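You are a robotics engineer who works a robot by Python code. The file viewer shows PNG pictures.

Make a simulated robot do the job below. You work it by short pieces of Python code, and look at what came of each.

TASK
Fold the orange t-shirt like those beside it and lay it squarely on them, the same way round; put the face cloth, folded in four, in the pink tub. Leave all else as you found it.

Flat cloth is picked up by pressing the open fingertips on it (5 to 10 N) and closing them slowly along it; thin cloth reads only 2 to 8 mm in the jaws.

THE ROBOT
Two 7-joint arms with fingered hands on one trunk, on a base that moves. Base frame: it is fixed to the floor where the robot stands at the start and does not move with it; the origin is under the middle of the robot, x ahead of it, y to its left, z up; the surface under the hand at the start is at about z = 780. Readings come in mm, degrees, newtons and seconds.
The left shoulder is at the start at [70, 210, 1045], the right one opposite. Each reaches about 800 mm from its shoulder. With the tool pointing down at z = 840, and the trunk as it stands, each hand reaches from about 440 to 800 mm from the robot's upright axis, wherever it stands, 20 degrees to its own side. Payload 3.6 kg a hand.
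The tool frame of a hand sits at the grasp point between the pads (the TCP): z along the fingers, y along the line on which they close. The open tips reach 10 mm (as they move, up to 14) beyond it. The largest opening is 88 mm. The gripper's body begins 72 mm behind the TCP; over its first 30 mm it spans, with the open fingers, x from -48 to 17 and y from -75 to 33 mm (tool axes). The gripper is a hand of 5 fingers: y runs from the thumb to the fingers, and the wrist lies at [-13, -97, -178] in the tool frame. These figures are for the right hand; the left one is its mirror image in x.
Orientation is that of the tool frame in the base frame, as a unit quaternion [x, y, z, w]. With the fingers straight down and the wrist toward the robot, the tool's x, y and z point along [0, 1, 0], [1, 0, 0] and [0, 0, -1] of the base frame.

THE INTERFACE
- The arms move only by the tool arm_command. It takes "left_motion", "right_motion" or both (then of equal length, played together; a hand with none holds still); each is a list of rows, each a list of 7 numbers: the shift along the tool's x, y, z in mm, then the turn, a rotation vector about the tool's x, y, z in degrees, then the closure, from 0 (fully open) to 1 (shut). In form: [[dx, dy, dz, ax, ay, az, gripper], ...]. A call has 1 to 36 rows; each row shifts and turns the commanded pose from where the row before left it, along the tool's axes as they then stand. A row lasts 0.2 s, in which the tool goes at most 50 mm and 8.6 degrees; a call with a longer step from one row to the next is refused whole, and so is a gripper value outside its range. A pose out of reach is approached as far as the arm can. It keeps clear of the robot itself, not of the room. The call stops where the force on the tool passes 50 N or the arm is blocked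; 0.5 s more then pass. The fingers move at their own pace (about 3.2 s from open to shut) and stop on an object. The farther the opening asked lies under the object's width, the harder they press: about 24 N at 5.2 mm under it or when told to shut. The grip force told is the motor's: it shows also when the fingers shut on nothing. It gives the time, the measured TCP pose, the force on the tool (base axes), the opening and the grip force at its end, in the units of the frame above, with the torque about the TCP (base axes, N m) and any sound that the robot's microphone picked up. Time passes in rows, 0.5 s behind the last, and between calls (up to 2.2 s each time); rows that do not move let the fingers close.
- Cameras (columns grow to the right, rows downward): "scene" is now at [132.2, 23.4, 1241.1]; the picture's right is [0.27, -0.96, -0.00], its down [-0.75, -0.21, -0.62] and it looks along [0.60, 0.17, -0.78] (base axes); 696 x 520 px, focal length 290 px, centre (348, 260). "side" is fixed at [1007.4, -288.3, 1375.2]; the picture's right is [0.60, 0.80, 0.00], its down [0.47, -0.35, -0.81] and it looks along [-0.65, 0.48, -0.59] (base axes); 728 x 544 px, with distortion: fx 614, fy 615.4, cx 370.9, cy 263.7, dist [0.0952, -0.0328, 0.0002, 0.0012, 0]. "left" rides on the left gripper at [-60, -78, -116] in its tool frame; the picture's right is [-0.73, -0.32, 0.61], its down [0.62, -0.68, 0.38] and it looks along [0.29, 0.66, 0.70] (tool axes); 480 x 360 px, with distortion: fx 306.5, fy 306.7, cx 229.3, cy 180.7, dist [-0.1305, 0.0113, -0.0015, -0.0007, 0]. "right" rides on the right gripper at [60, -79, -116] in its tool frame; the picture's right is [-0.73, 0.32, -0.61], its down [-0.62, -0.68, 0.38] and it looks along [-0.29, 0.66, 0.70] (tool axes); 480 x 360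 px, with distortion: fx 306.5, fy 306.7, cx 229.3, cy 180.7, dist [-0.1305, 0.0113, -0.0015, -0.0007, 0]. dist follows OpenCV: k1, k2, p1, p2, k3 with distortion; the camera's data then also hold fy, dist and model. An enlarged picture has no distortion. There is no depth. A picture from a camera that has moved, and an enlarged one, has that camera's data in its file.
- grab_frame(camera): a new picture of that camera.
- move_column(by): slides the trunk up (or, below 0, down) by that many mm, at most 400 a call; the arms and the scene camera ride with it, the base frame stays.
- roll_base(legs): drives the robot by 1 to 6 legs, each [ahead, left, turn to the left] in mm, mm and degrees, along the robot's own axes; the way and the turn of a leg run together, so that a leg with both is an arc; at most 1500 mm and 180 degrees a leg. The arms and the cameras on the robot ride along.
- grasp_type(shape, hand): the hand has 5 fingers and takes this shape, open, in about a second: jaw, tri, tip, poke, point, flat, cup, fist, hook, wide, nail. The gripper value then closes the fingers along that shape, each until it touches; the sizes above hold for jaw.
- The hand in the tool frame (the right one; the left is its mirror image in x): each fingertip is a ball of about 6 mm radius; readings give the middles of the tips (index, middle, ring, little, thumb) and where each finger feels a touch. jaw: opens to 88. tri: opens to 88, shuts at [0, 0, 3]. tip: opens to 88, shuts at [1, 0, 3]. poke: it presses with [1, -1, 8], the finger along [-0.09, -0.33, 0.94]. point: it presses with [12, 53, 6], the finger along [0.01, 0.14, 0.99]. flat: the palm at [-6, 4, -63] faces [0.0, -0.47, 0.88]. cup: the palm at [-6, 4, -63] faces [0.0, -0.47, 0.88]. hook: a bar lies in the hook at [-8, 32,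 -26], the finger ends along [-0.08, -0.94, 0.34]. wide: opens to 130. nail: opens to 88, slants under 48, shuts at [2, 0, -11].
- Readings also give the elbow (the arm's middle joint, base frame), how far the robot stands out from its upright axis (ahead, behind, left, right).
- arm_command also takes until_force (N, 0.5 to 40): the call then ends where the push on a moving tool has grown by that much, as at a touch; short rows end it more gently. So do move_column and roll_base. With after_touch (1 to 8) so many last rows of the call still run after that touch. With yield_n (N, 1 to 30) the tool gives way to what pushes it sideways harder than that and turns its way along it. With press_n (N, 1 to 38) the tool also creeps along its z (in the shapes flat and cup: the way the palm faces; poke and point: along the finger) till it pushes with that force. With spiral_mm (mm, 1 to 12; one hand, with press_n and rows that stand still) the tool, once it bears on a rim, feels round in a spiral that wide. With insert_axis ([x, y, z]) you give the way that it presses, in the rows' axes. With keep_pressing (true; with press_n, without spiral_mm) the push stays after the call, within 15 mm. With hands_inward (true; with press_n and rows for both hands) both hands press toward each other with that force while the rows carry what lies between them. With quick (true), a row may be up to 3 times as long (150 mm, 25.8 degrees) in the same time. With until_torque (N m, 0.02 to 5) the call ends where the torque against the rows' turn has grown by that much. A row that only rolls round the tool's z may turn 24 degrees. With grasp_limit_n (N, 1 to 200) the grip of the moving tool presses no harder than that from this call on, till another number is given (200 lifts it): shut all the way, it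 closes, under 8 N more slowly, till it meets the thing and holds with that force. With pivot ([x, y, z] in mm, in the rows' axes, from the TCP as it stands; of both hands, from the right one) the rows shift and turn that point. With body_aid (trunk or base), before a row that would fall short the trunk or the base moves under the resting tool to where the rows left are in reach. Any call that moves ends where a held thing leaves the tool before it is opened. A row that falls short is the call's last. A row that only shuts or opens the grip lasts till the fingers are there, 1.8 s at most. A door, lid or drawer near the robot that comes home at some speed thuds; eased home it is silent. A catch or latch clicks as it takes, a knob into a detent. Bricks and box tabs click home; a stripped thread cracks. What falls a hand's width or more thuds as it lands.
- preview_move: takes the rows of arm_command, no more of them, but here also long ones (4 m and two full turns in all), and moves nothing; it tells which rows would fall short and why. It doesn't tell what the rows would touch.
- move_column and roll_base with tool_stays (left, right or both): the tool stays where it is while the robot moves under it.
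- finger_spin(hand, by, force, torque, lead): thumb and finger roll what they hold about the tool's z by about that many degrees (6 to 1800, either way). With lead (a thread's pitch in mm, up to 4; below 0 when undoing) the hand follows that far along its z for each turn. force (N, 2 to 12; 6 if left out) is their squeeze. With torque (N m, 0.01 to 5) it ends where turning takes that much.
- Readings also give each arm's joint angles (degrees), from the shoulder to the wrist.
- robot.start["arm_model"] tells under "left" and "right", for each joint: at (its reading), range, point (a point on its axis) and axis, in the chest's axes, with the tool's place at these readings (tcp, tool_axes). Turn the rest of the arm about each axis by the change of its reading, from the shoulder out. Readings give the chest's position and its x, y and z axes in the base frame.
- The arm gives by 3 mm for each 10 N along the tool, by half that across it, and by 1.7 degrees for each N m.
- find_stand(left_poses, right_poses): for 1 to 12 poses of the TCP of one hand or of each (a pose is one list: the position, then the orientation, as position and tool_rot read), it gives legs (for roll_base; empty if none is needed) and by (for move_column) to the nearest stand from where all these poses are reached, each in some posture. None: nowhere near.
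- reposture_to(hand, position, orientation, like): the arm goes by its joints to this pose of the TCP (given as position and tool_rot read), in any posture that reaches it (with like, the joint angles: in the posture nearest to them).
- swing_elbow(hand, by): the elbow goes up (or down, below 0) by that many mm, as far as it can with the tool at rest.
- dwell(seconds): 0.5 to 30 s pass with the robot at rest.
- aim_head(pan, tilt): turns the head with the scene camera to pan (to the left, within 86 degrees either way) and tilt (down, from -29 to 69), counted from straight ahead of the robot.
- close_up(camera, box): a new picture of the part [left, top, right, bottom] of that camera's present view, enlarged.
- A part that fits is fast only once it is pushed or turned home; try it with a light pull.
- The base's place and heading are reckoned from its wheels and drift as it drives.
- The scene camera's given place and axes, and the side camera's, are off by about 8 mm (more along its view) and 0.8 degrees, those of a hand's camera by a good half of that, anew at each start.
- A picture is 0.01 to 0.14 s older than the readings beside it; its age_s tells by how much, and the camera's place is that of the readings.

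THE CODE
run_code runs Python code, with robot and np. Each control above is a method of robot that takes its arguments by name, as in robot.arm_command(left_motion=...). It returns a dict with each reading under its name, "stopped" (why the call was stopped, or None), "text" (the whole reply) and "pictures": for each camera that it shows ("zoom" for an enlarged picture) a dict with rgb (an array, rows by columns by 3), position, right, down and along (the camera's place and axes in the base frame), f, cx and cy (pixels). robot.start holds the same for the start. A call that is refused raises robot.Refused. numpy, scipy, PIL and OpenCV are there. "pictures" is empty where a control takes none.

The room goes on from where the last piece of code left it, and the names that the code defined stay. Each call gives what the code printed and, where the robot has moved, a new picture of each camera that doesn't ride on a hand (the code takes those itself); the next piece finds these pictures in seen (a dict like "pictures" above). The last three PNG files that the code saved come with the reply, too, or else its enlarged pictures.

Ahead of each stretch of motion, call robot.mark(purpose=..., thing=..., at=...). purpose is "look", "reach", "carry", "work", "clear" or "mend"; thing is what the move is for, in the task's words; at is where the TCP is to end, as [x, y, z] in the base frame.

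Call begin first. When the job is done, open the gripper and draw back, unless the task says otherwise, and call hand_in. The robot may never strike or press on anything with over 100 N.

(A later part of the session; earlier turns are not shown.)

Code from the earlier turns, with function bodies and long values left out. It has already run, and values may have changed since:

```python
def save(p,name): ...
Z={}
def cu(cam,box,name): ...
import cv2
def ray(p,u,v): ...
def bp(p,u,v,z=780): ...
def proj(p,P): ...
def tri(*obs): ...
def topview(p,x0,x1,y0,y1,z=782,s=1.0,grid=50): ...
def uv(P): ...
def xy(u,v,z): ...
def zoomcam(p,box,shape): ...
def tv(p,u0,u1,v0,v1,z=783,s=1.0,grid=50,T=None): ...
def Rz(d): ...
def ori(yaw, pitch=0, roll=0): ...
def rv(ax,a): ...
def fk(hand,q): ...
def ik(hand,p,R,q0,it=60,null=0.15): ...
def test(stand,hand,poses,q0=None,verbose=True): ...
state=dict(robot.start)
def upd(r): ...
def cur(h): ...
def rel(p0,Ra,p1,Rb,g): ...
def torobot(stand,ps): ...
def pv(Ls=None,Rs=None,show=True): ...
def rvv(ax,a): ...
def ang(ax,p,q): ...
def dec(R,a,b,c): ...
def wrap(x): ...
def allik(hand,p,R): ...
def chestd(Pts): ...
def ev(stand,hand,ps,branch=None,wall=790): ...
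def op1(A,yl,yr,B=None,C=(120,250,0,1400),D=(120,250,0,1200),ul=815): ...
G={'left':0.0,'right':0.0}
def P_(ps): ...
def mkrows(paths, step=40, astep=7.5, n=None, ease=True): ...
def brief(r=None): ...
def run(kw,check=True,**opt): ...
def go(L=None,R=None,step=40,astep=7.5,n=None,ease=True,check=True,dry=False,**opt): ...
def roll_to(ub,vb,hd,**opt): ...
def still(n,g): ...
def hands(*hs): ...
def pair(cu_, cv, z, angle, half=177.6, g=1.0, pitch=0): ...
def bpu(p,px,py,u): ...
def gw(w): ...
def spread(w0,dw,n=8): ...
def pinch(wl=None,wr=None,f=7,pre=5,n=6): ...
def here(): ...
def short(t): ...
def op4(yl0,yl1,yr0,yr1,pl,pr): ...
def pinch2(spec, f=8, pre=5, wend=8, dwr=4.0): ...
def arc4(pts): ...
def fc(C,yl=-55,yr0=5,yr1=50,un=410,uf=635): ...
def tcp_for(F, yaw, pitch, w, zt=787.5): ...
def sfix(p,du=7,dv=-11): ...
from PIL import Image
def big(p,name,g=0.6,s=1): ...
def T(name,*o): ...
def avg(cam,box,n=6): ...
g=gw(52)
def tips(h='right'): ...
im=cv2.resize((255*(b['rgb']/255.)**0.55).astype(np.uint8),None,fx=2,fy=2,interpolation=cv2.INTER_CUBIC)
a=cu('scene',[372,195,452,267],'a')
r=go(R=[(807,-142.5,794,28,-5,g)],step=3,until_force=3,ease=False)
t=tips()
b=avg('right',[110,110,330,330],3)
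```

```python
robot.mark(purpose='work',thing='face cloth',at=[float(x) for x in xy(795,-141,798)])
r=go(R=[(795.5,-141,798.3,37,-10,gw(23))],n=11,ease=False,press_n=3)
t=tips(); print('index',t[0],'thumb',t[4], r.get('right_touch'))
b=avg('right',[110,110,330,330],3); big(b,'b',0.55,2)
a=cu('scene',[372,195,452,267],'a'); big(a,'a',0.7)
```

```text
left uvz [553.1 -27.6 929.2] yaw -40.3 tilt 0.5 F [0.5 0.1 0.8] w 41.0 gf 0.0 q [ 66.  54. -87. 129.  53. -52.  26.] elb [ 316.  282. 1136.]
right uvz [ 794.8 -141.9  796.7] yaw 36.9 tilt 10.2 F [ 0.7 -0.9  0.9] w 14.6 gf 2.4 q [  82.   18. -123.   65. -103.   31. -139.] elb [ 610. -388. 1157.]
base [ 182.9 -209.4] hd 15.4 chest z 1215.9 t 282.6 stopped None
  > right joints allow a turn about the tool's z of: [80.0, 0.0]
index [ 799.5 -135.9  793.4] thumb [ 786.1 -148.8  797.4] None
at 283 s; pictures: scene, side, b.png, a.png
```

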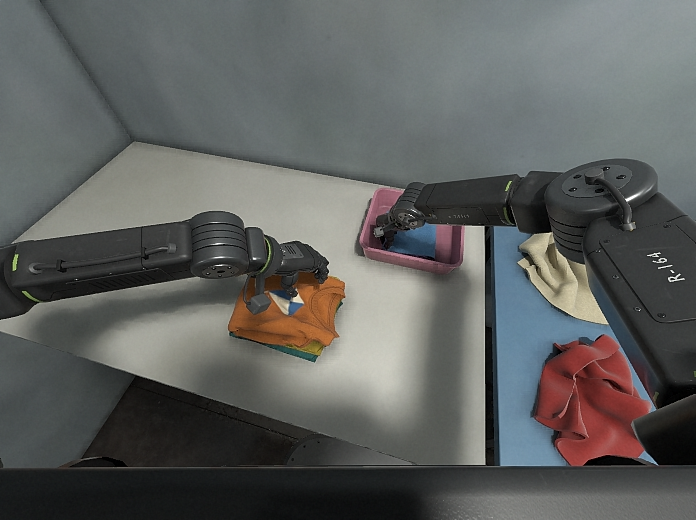

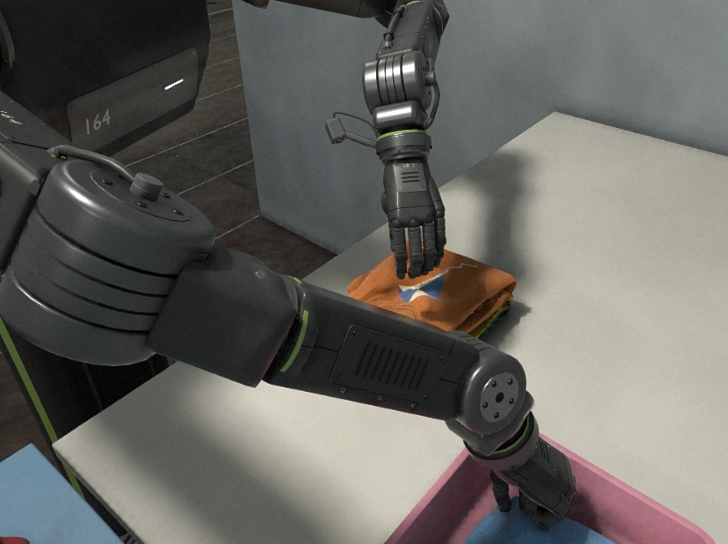

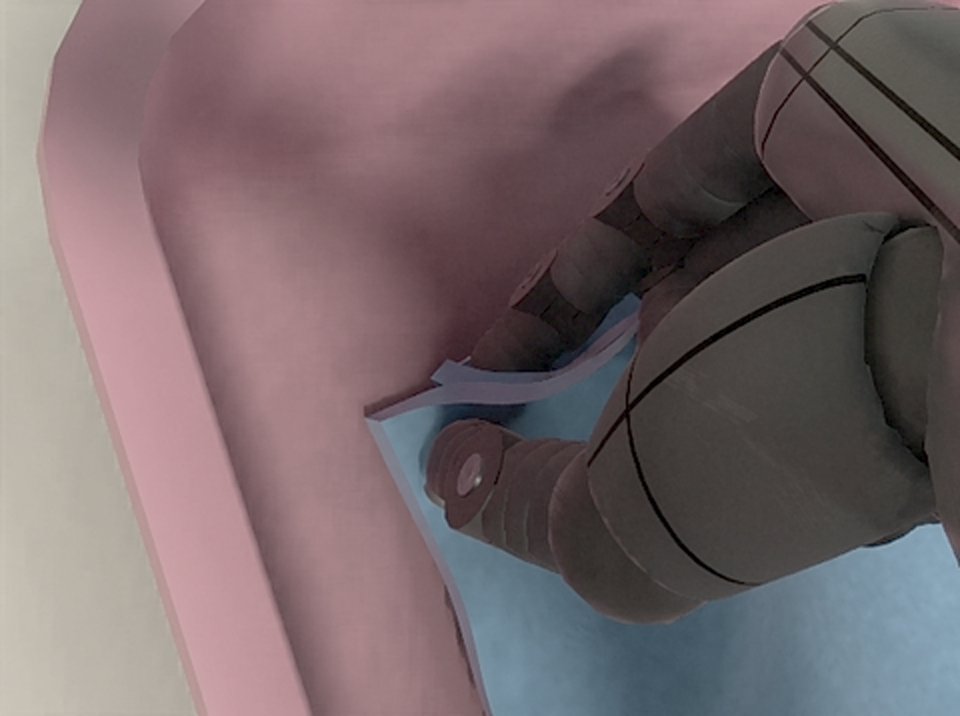

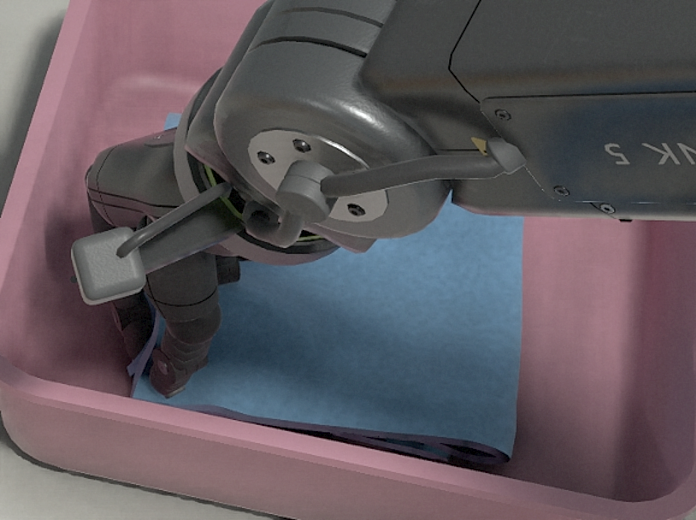

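```python
robot.mark(purpose='clear',thing='face cloth',at=[float(x) for x in xy(810,-165,880)])
r=go(R=[(795.5,-141,801,37,-10,gw(25)),(796.5,-140,806,37,-9,gw(33)),(798,-139,830,33,-6,gw(40))],n=10,ease=False)
r=go(R=[(815,-170,885,8,0,gw(55))],step=20,astep=6)
a=cu('scene',[372,195,452,267],'a'); big(a,'a',0.7)
hands('right')
im1=tv(Z['a'],730,960,-330,-90,z=797,s=2.6); im2=tv(Z['hright'],730,960,-330,-90,z=797,s=2.6)
Image.fromarray(np.hstack([im1,im2])).save('tv.png')
```

```text
left uvz [553.3 -27.7 929.1] yaw -40.3 tilt 0.5 F [0.4 0.2 0.8] w 41.0 gf 0.1 q [ 66.  54. -87. 129.  53. -52.  26.] elb [ 316.  282. 1136.]
right uvz [ 797.6 -138.7  829.5] yaw 33.1 tilt 5.9 F [ 0.7 -0.8 -1. ] w 39.1 gf 0.0 q [  86.   21. -123.   74. -116.   33. -123.] elb [ 614. -404. 1179.]
base [ 182.9 -209.4] hd 15.3 chest z 1215.9 t 285.1 stopped None
  > right joints allow a turn about the tool's z of: [90.0, -10.0]
left uvz [553.5 -27.8 929. ] yaw -40.3 tilt 0.5 F [0.4 0.2 0.8] w 41.0 gf 0.1 q [ 66.  54. -87. 129.  54. -52.  26.] elb [ 316.  282. 1136.]
right uvz [ 815.  -170.5  885.2] yaw 7.6 tilt 0.1 F [ 0.  -0.1 -0.4] w 55.2 gf 0.1 q [  90.   27. -119.   85. -131.   52.  -90.] elb [ 614. -432. 1204.]
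base [ 182.9 -209.4] hd 15.3 chest z 1215.9 t 286.7 stopped None
  > right joints allow a turn about the tool's z of: [80.0, -30.0]
at 287 s; pictures: scene, side, a.png, hands.png, tv.png
```

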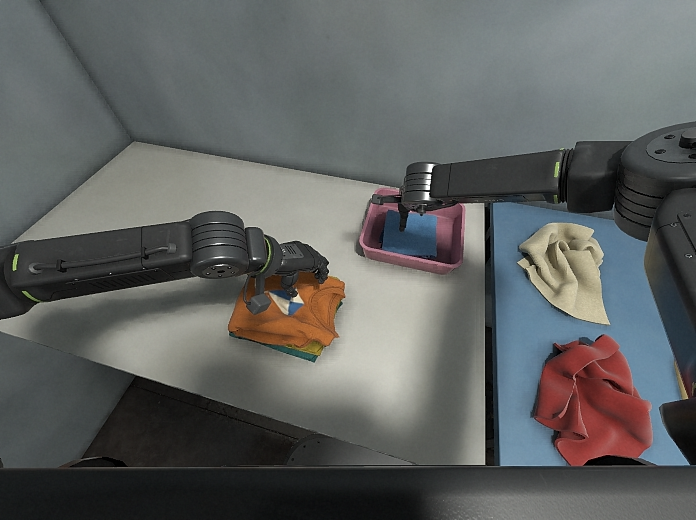

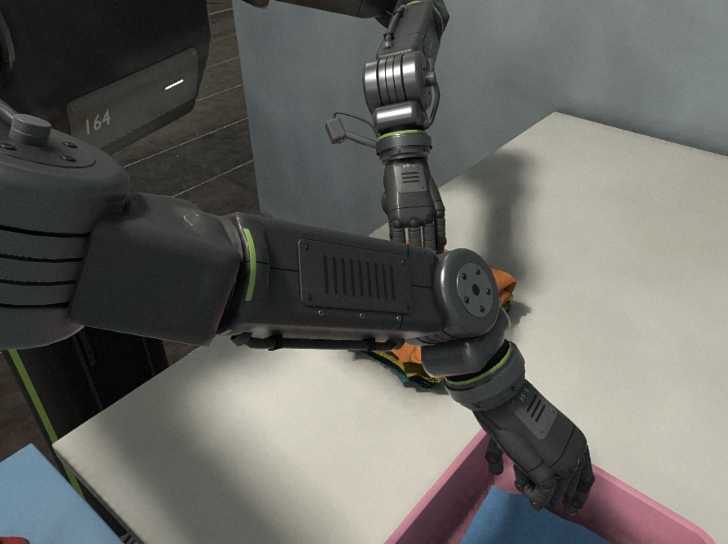

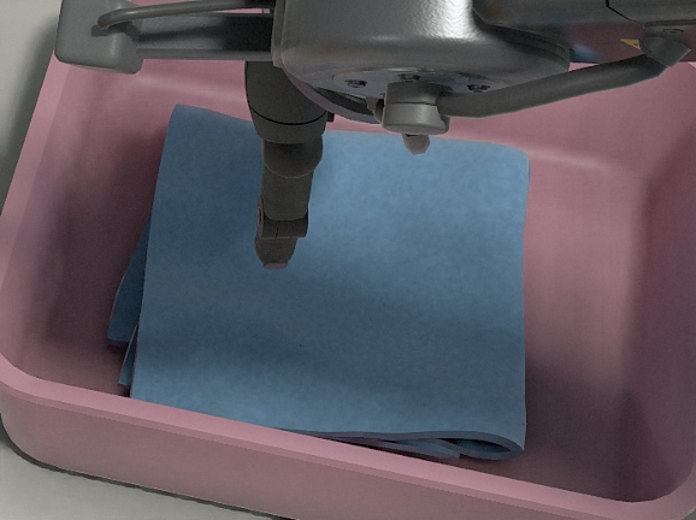

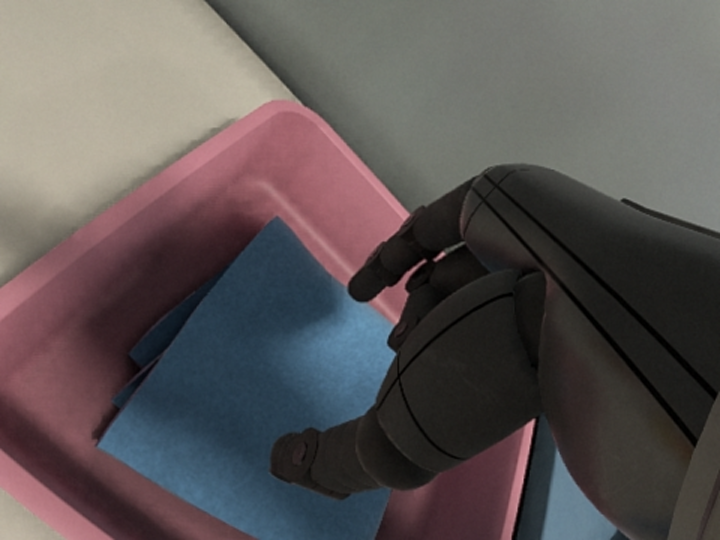

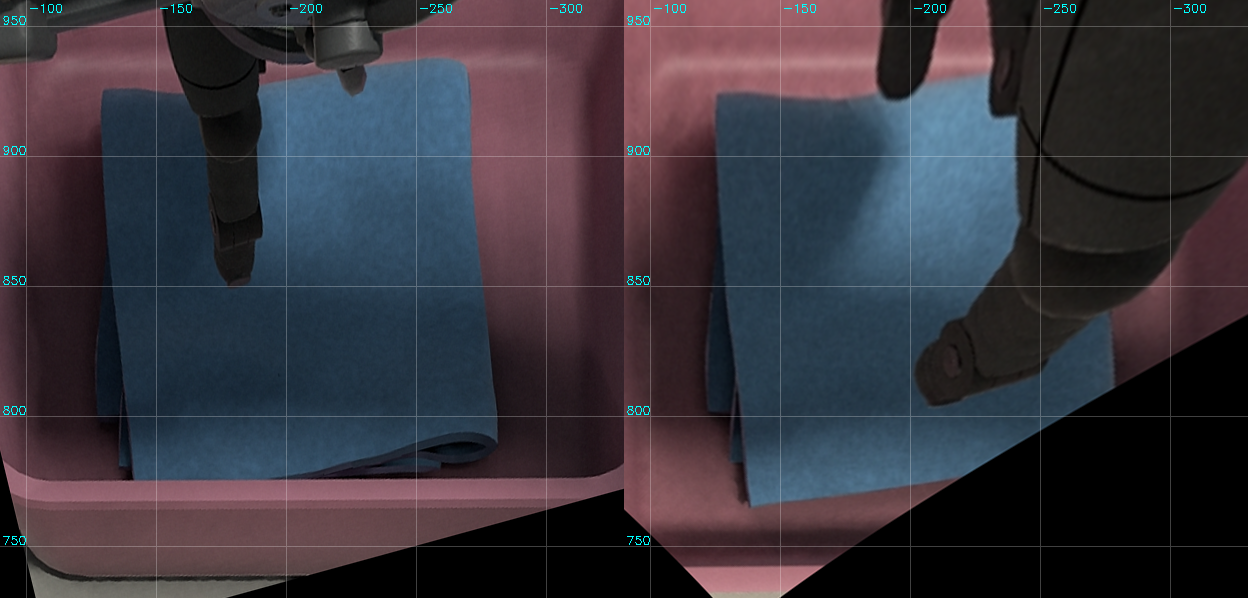

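```python
robot.mark(purpose='clear',thing='face cloth',at=[float(x) for x in xy(620,-340,1000)])
L=[(545,60,985,-30,0,0.25),(520,230,1020,-15,0,0.0)]
R=[(740,-230,960,10,0,0.15),(620,-340,1000,12,0,0.0)]
r=go(L=L,R=R,step=35)
a=cu('scene',[200,170,490,390],'a')
b=cu('side',[300,200,560,420],'b')
c=cu('scene',[215,250,365,375],'c')
```

```text
PREVIEW: right hand would fall short: row 10 (row 10: joint 4 at its end (1 is at the shoulder); short by 21.0 mm and 0.0 degrees; the last pose is in reach with the trunk moved by 100.0 mm; with body_aid the robot looks for a place from which the rows are in reach)
left fingertips at the last pose, as now bent (base frame): [[479.0, 339.0, 1018.0], [479.0, 353.0, 1018.0], [480.0, 367.0, 1020.0], [482.0, 380.0, 1031.0], [424.0, 345.0, 1019.0]]
right fingertips at the last pose, as now bent (base frame): [[713.0, -172.0, 997.0], [683.0, -194.0, 1040.0], [688.0, -207.0, 1047.0], [690.0, -217.0, 1052.0], [652.0, -201.0, 997.0]]
Traceback (most recent call last):
  File "code112", line 5, in <module>
    r=go(L=L,R=R,step=35)
  File "code15", line 52, in go
    return run(kw,check,**opt)
  File "code15", line 38, in run
    if 'every row is in reach' not in t: print('PREVIEW:',t); raise RuntimeError('not in reach')
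                                                              ^^^^^^^^^^^^^^^^^^^^^^^^^^^^^^^^^^
RuntimeError: not in reach
at 287 s; pictures: scene, side
```

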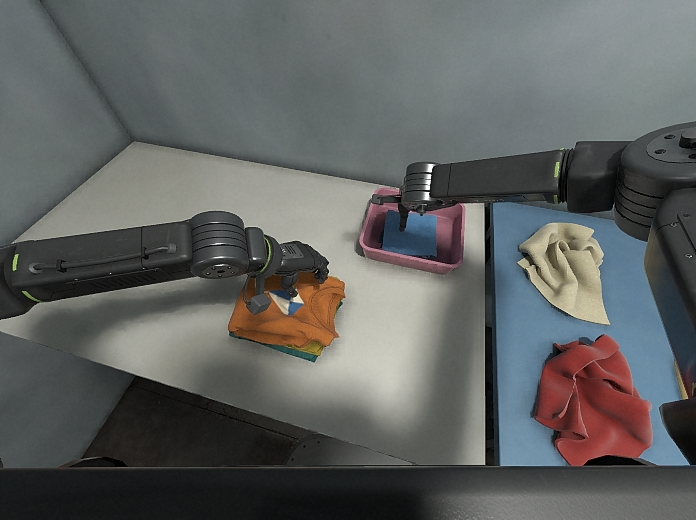

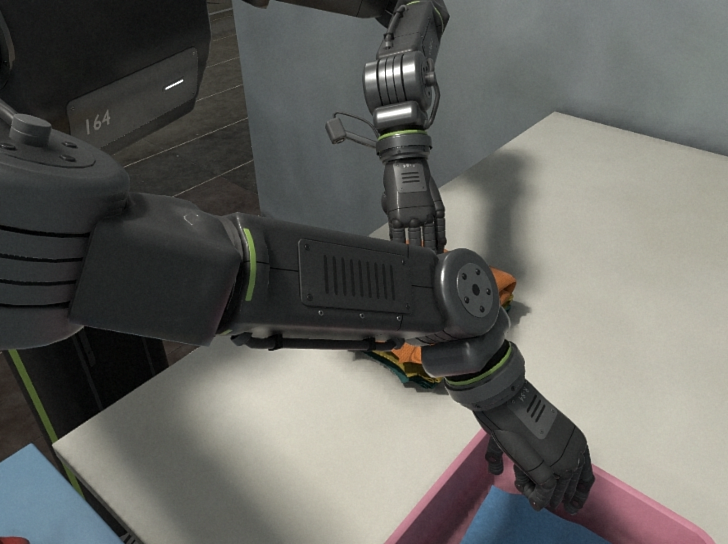

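```python
robot.mark(purpose='clear',thing='face cloth',at=[float(x) for x in xy(665,-340,985)])
L=[(545,60,985,-30,0,0.25),(520,230,1020,-15,0,0.0)]
R=[(750,-230,950,10,0,0.15),(665,-340,985,12,0,0.0)]
r=go(L=L,R=R,step=35)
a=cu('scene',[200,170,490,390],'a')
b=cu('side',[300,200,560,420],'b')
c=cu('scene',[215,250,365,375],'c')
```

```text
left uvz [ 519.5  230.  1019.9] yaw -15.0 tilt 0.3 F [0.1 0.  0.3] w 81.2 gf 0.0 q [ 72.  91. -76. 121.  88. -50.  -0.] elb [ 139.  312. 1216.]
right uvz [ 666.  -340.3  985. ] yaw 12.2 tilt 0.1 F [ 0.2 -0.3  0.1] w 86.1 gf 0.0 q [ 109.   74. -123.  138. -135.   65. -100.] elb [ 489. -645. 1237.]
base [ 182.9 -209.4] hd 15.3 chest z 1216.5 t 289.4 stopped None
  > left joints allow a turn about the tool's z of: [60.0, -50.0]
  > right joints allow a turn about the tool's z of: [90.0, -40.0]
at 290 s; pictures: scene, side, a.png, b.png, c.png
```

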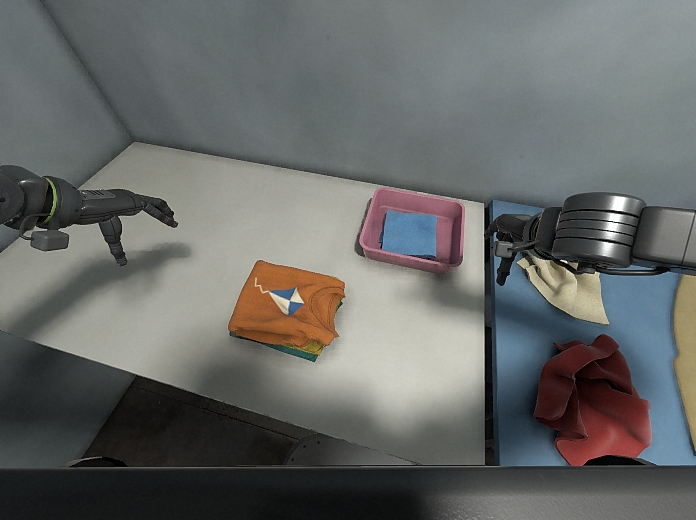

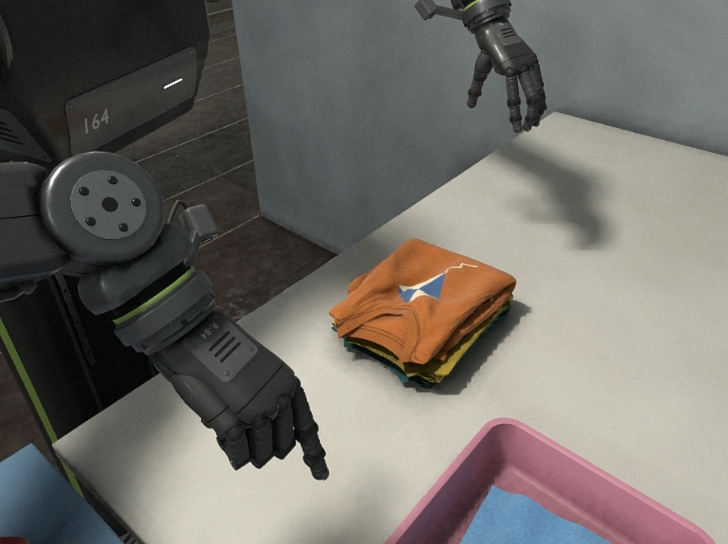

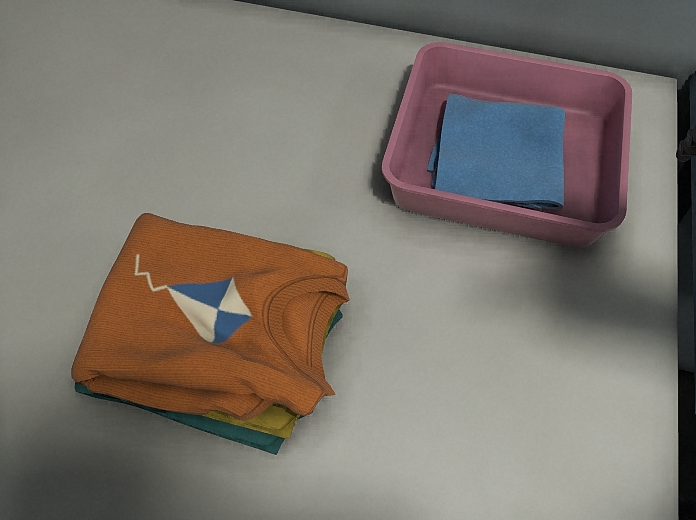

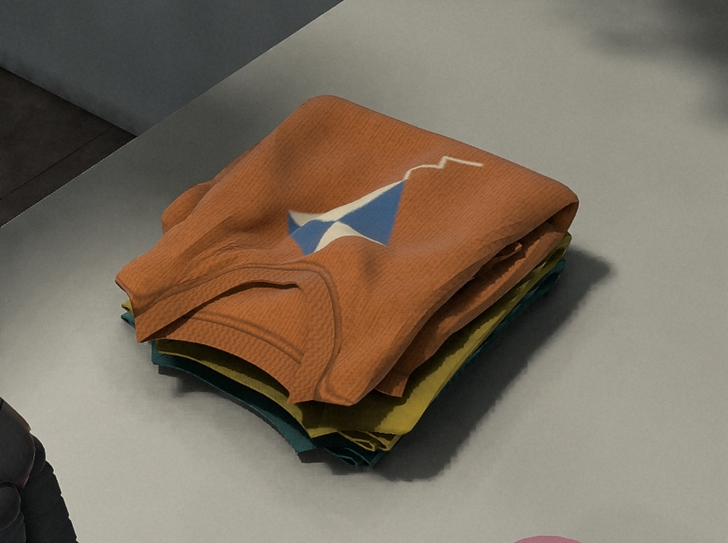

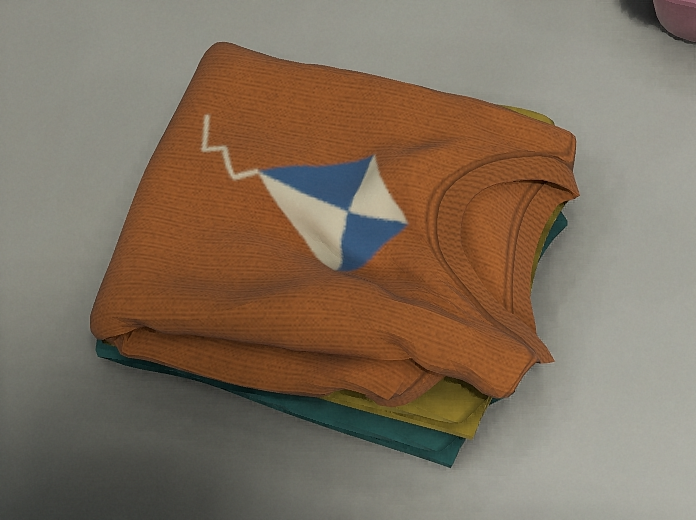

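Request:
hand_in()

```text
Handed in.
```

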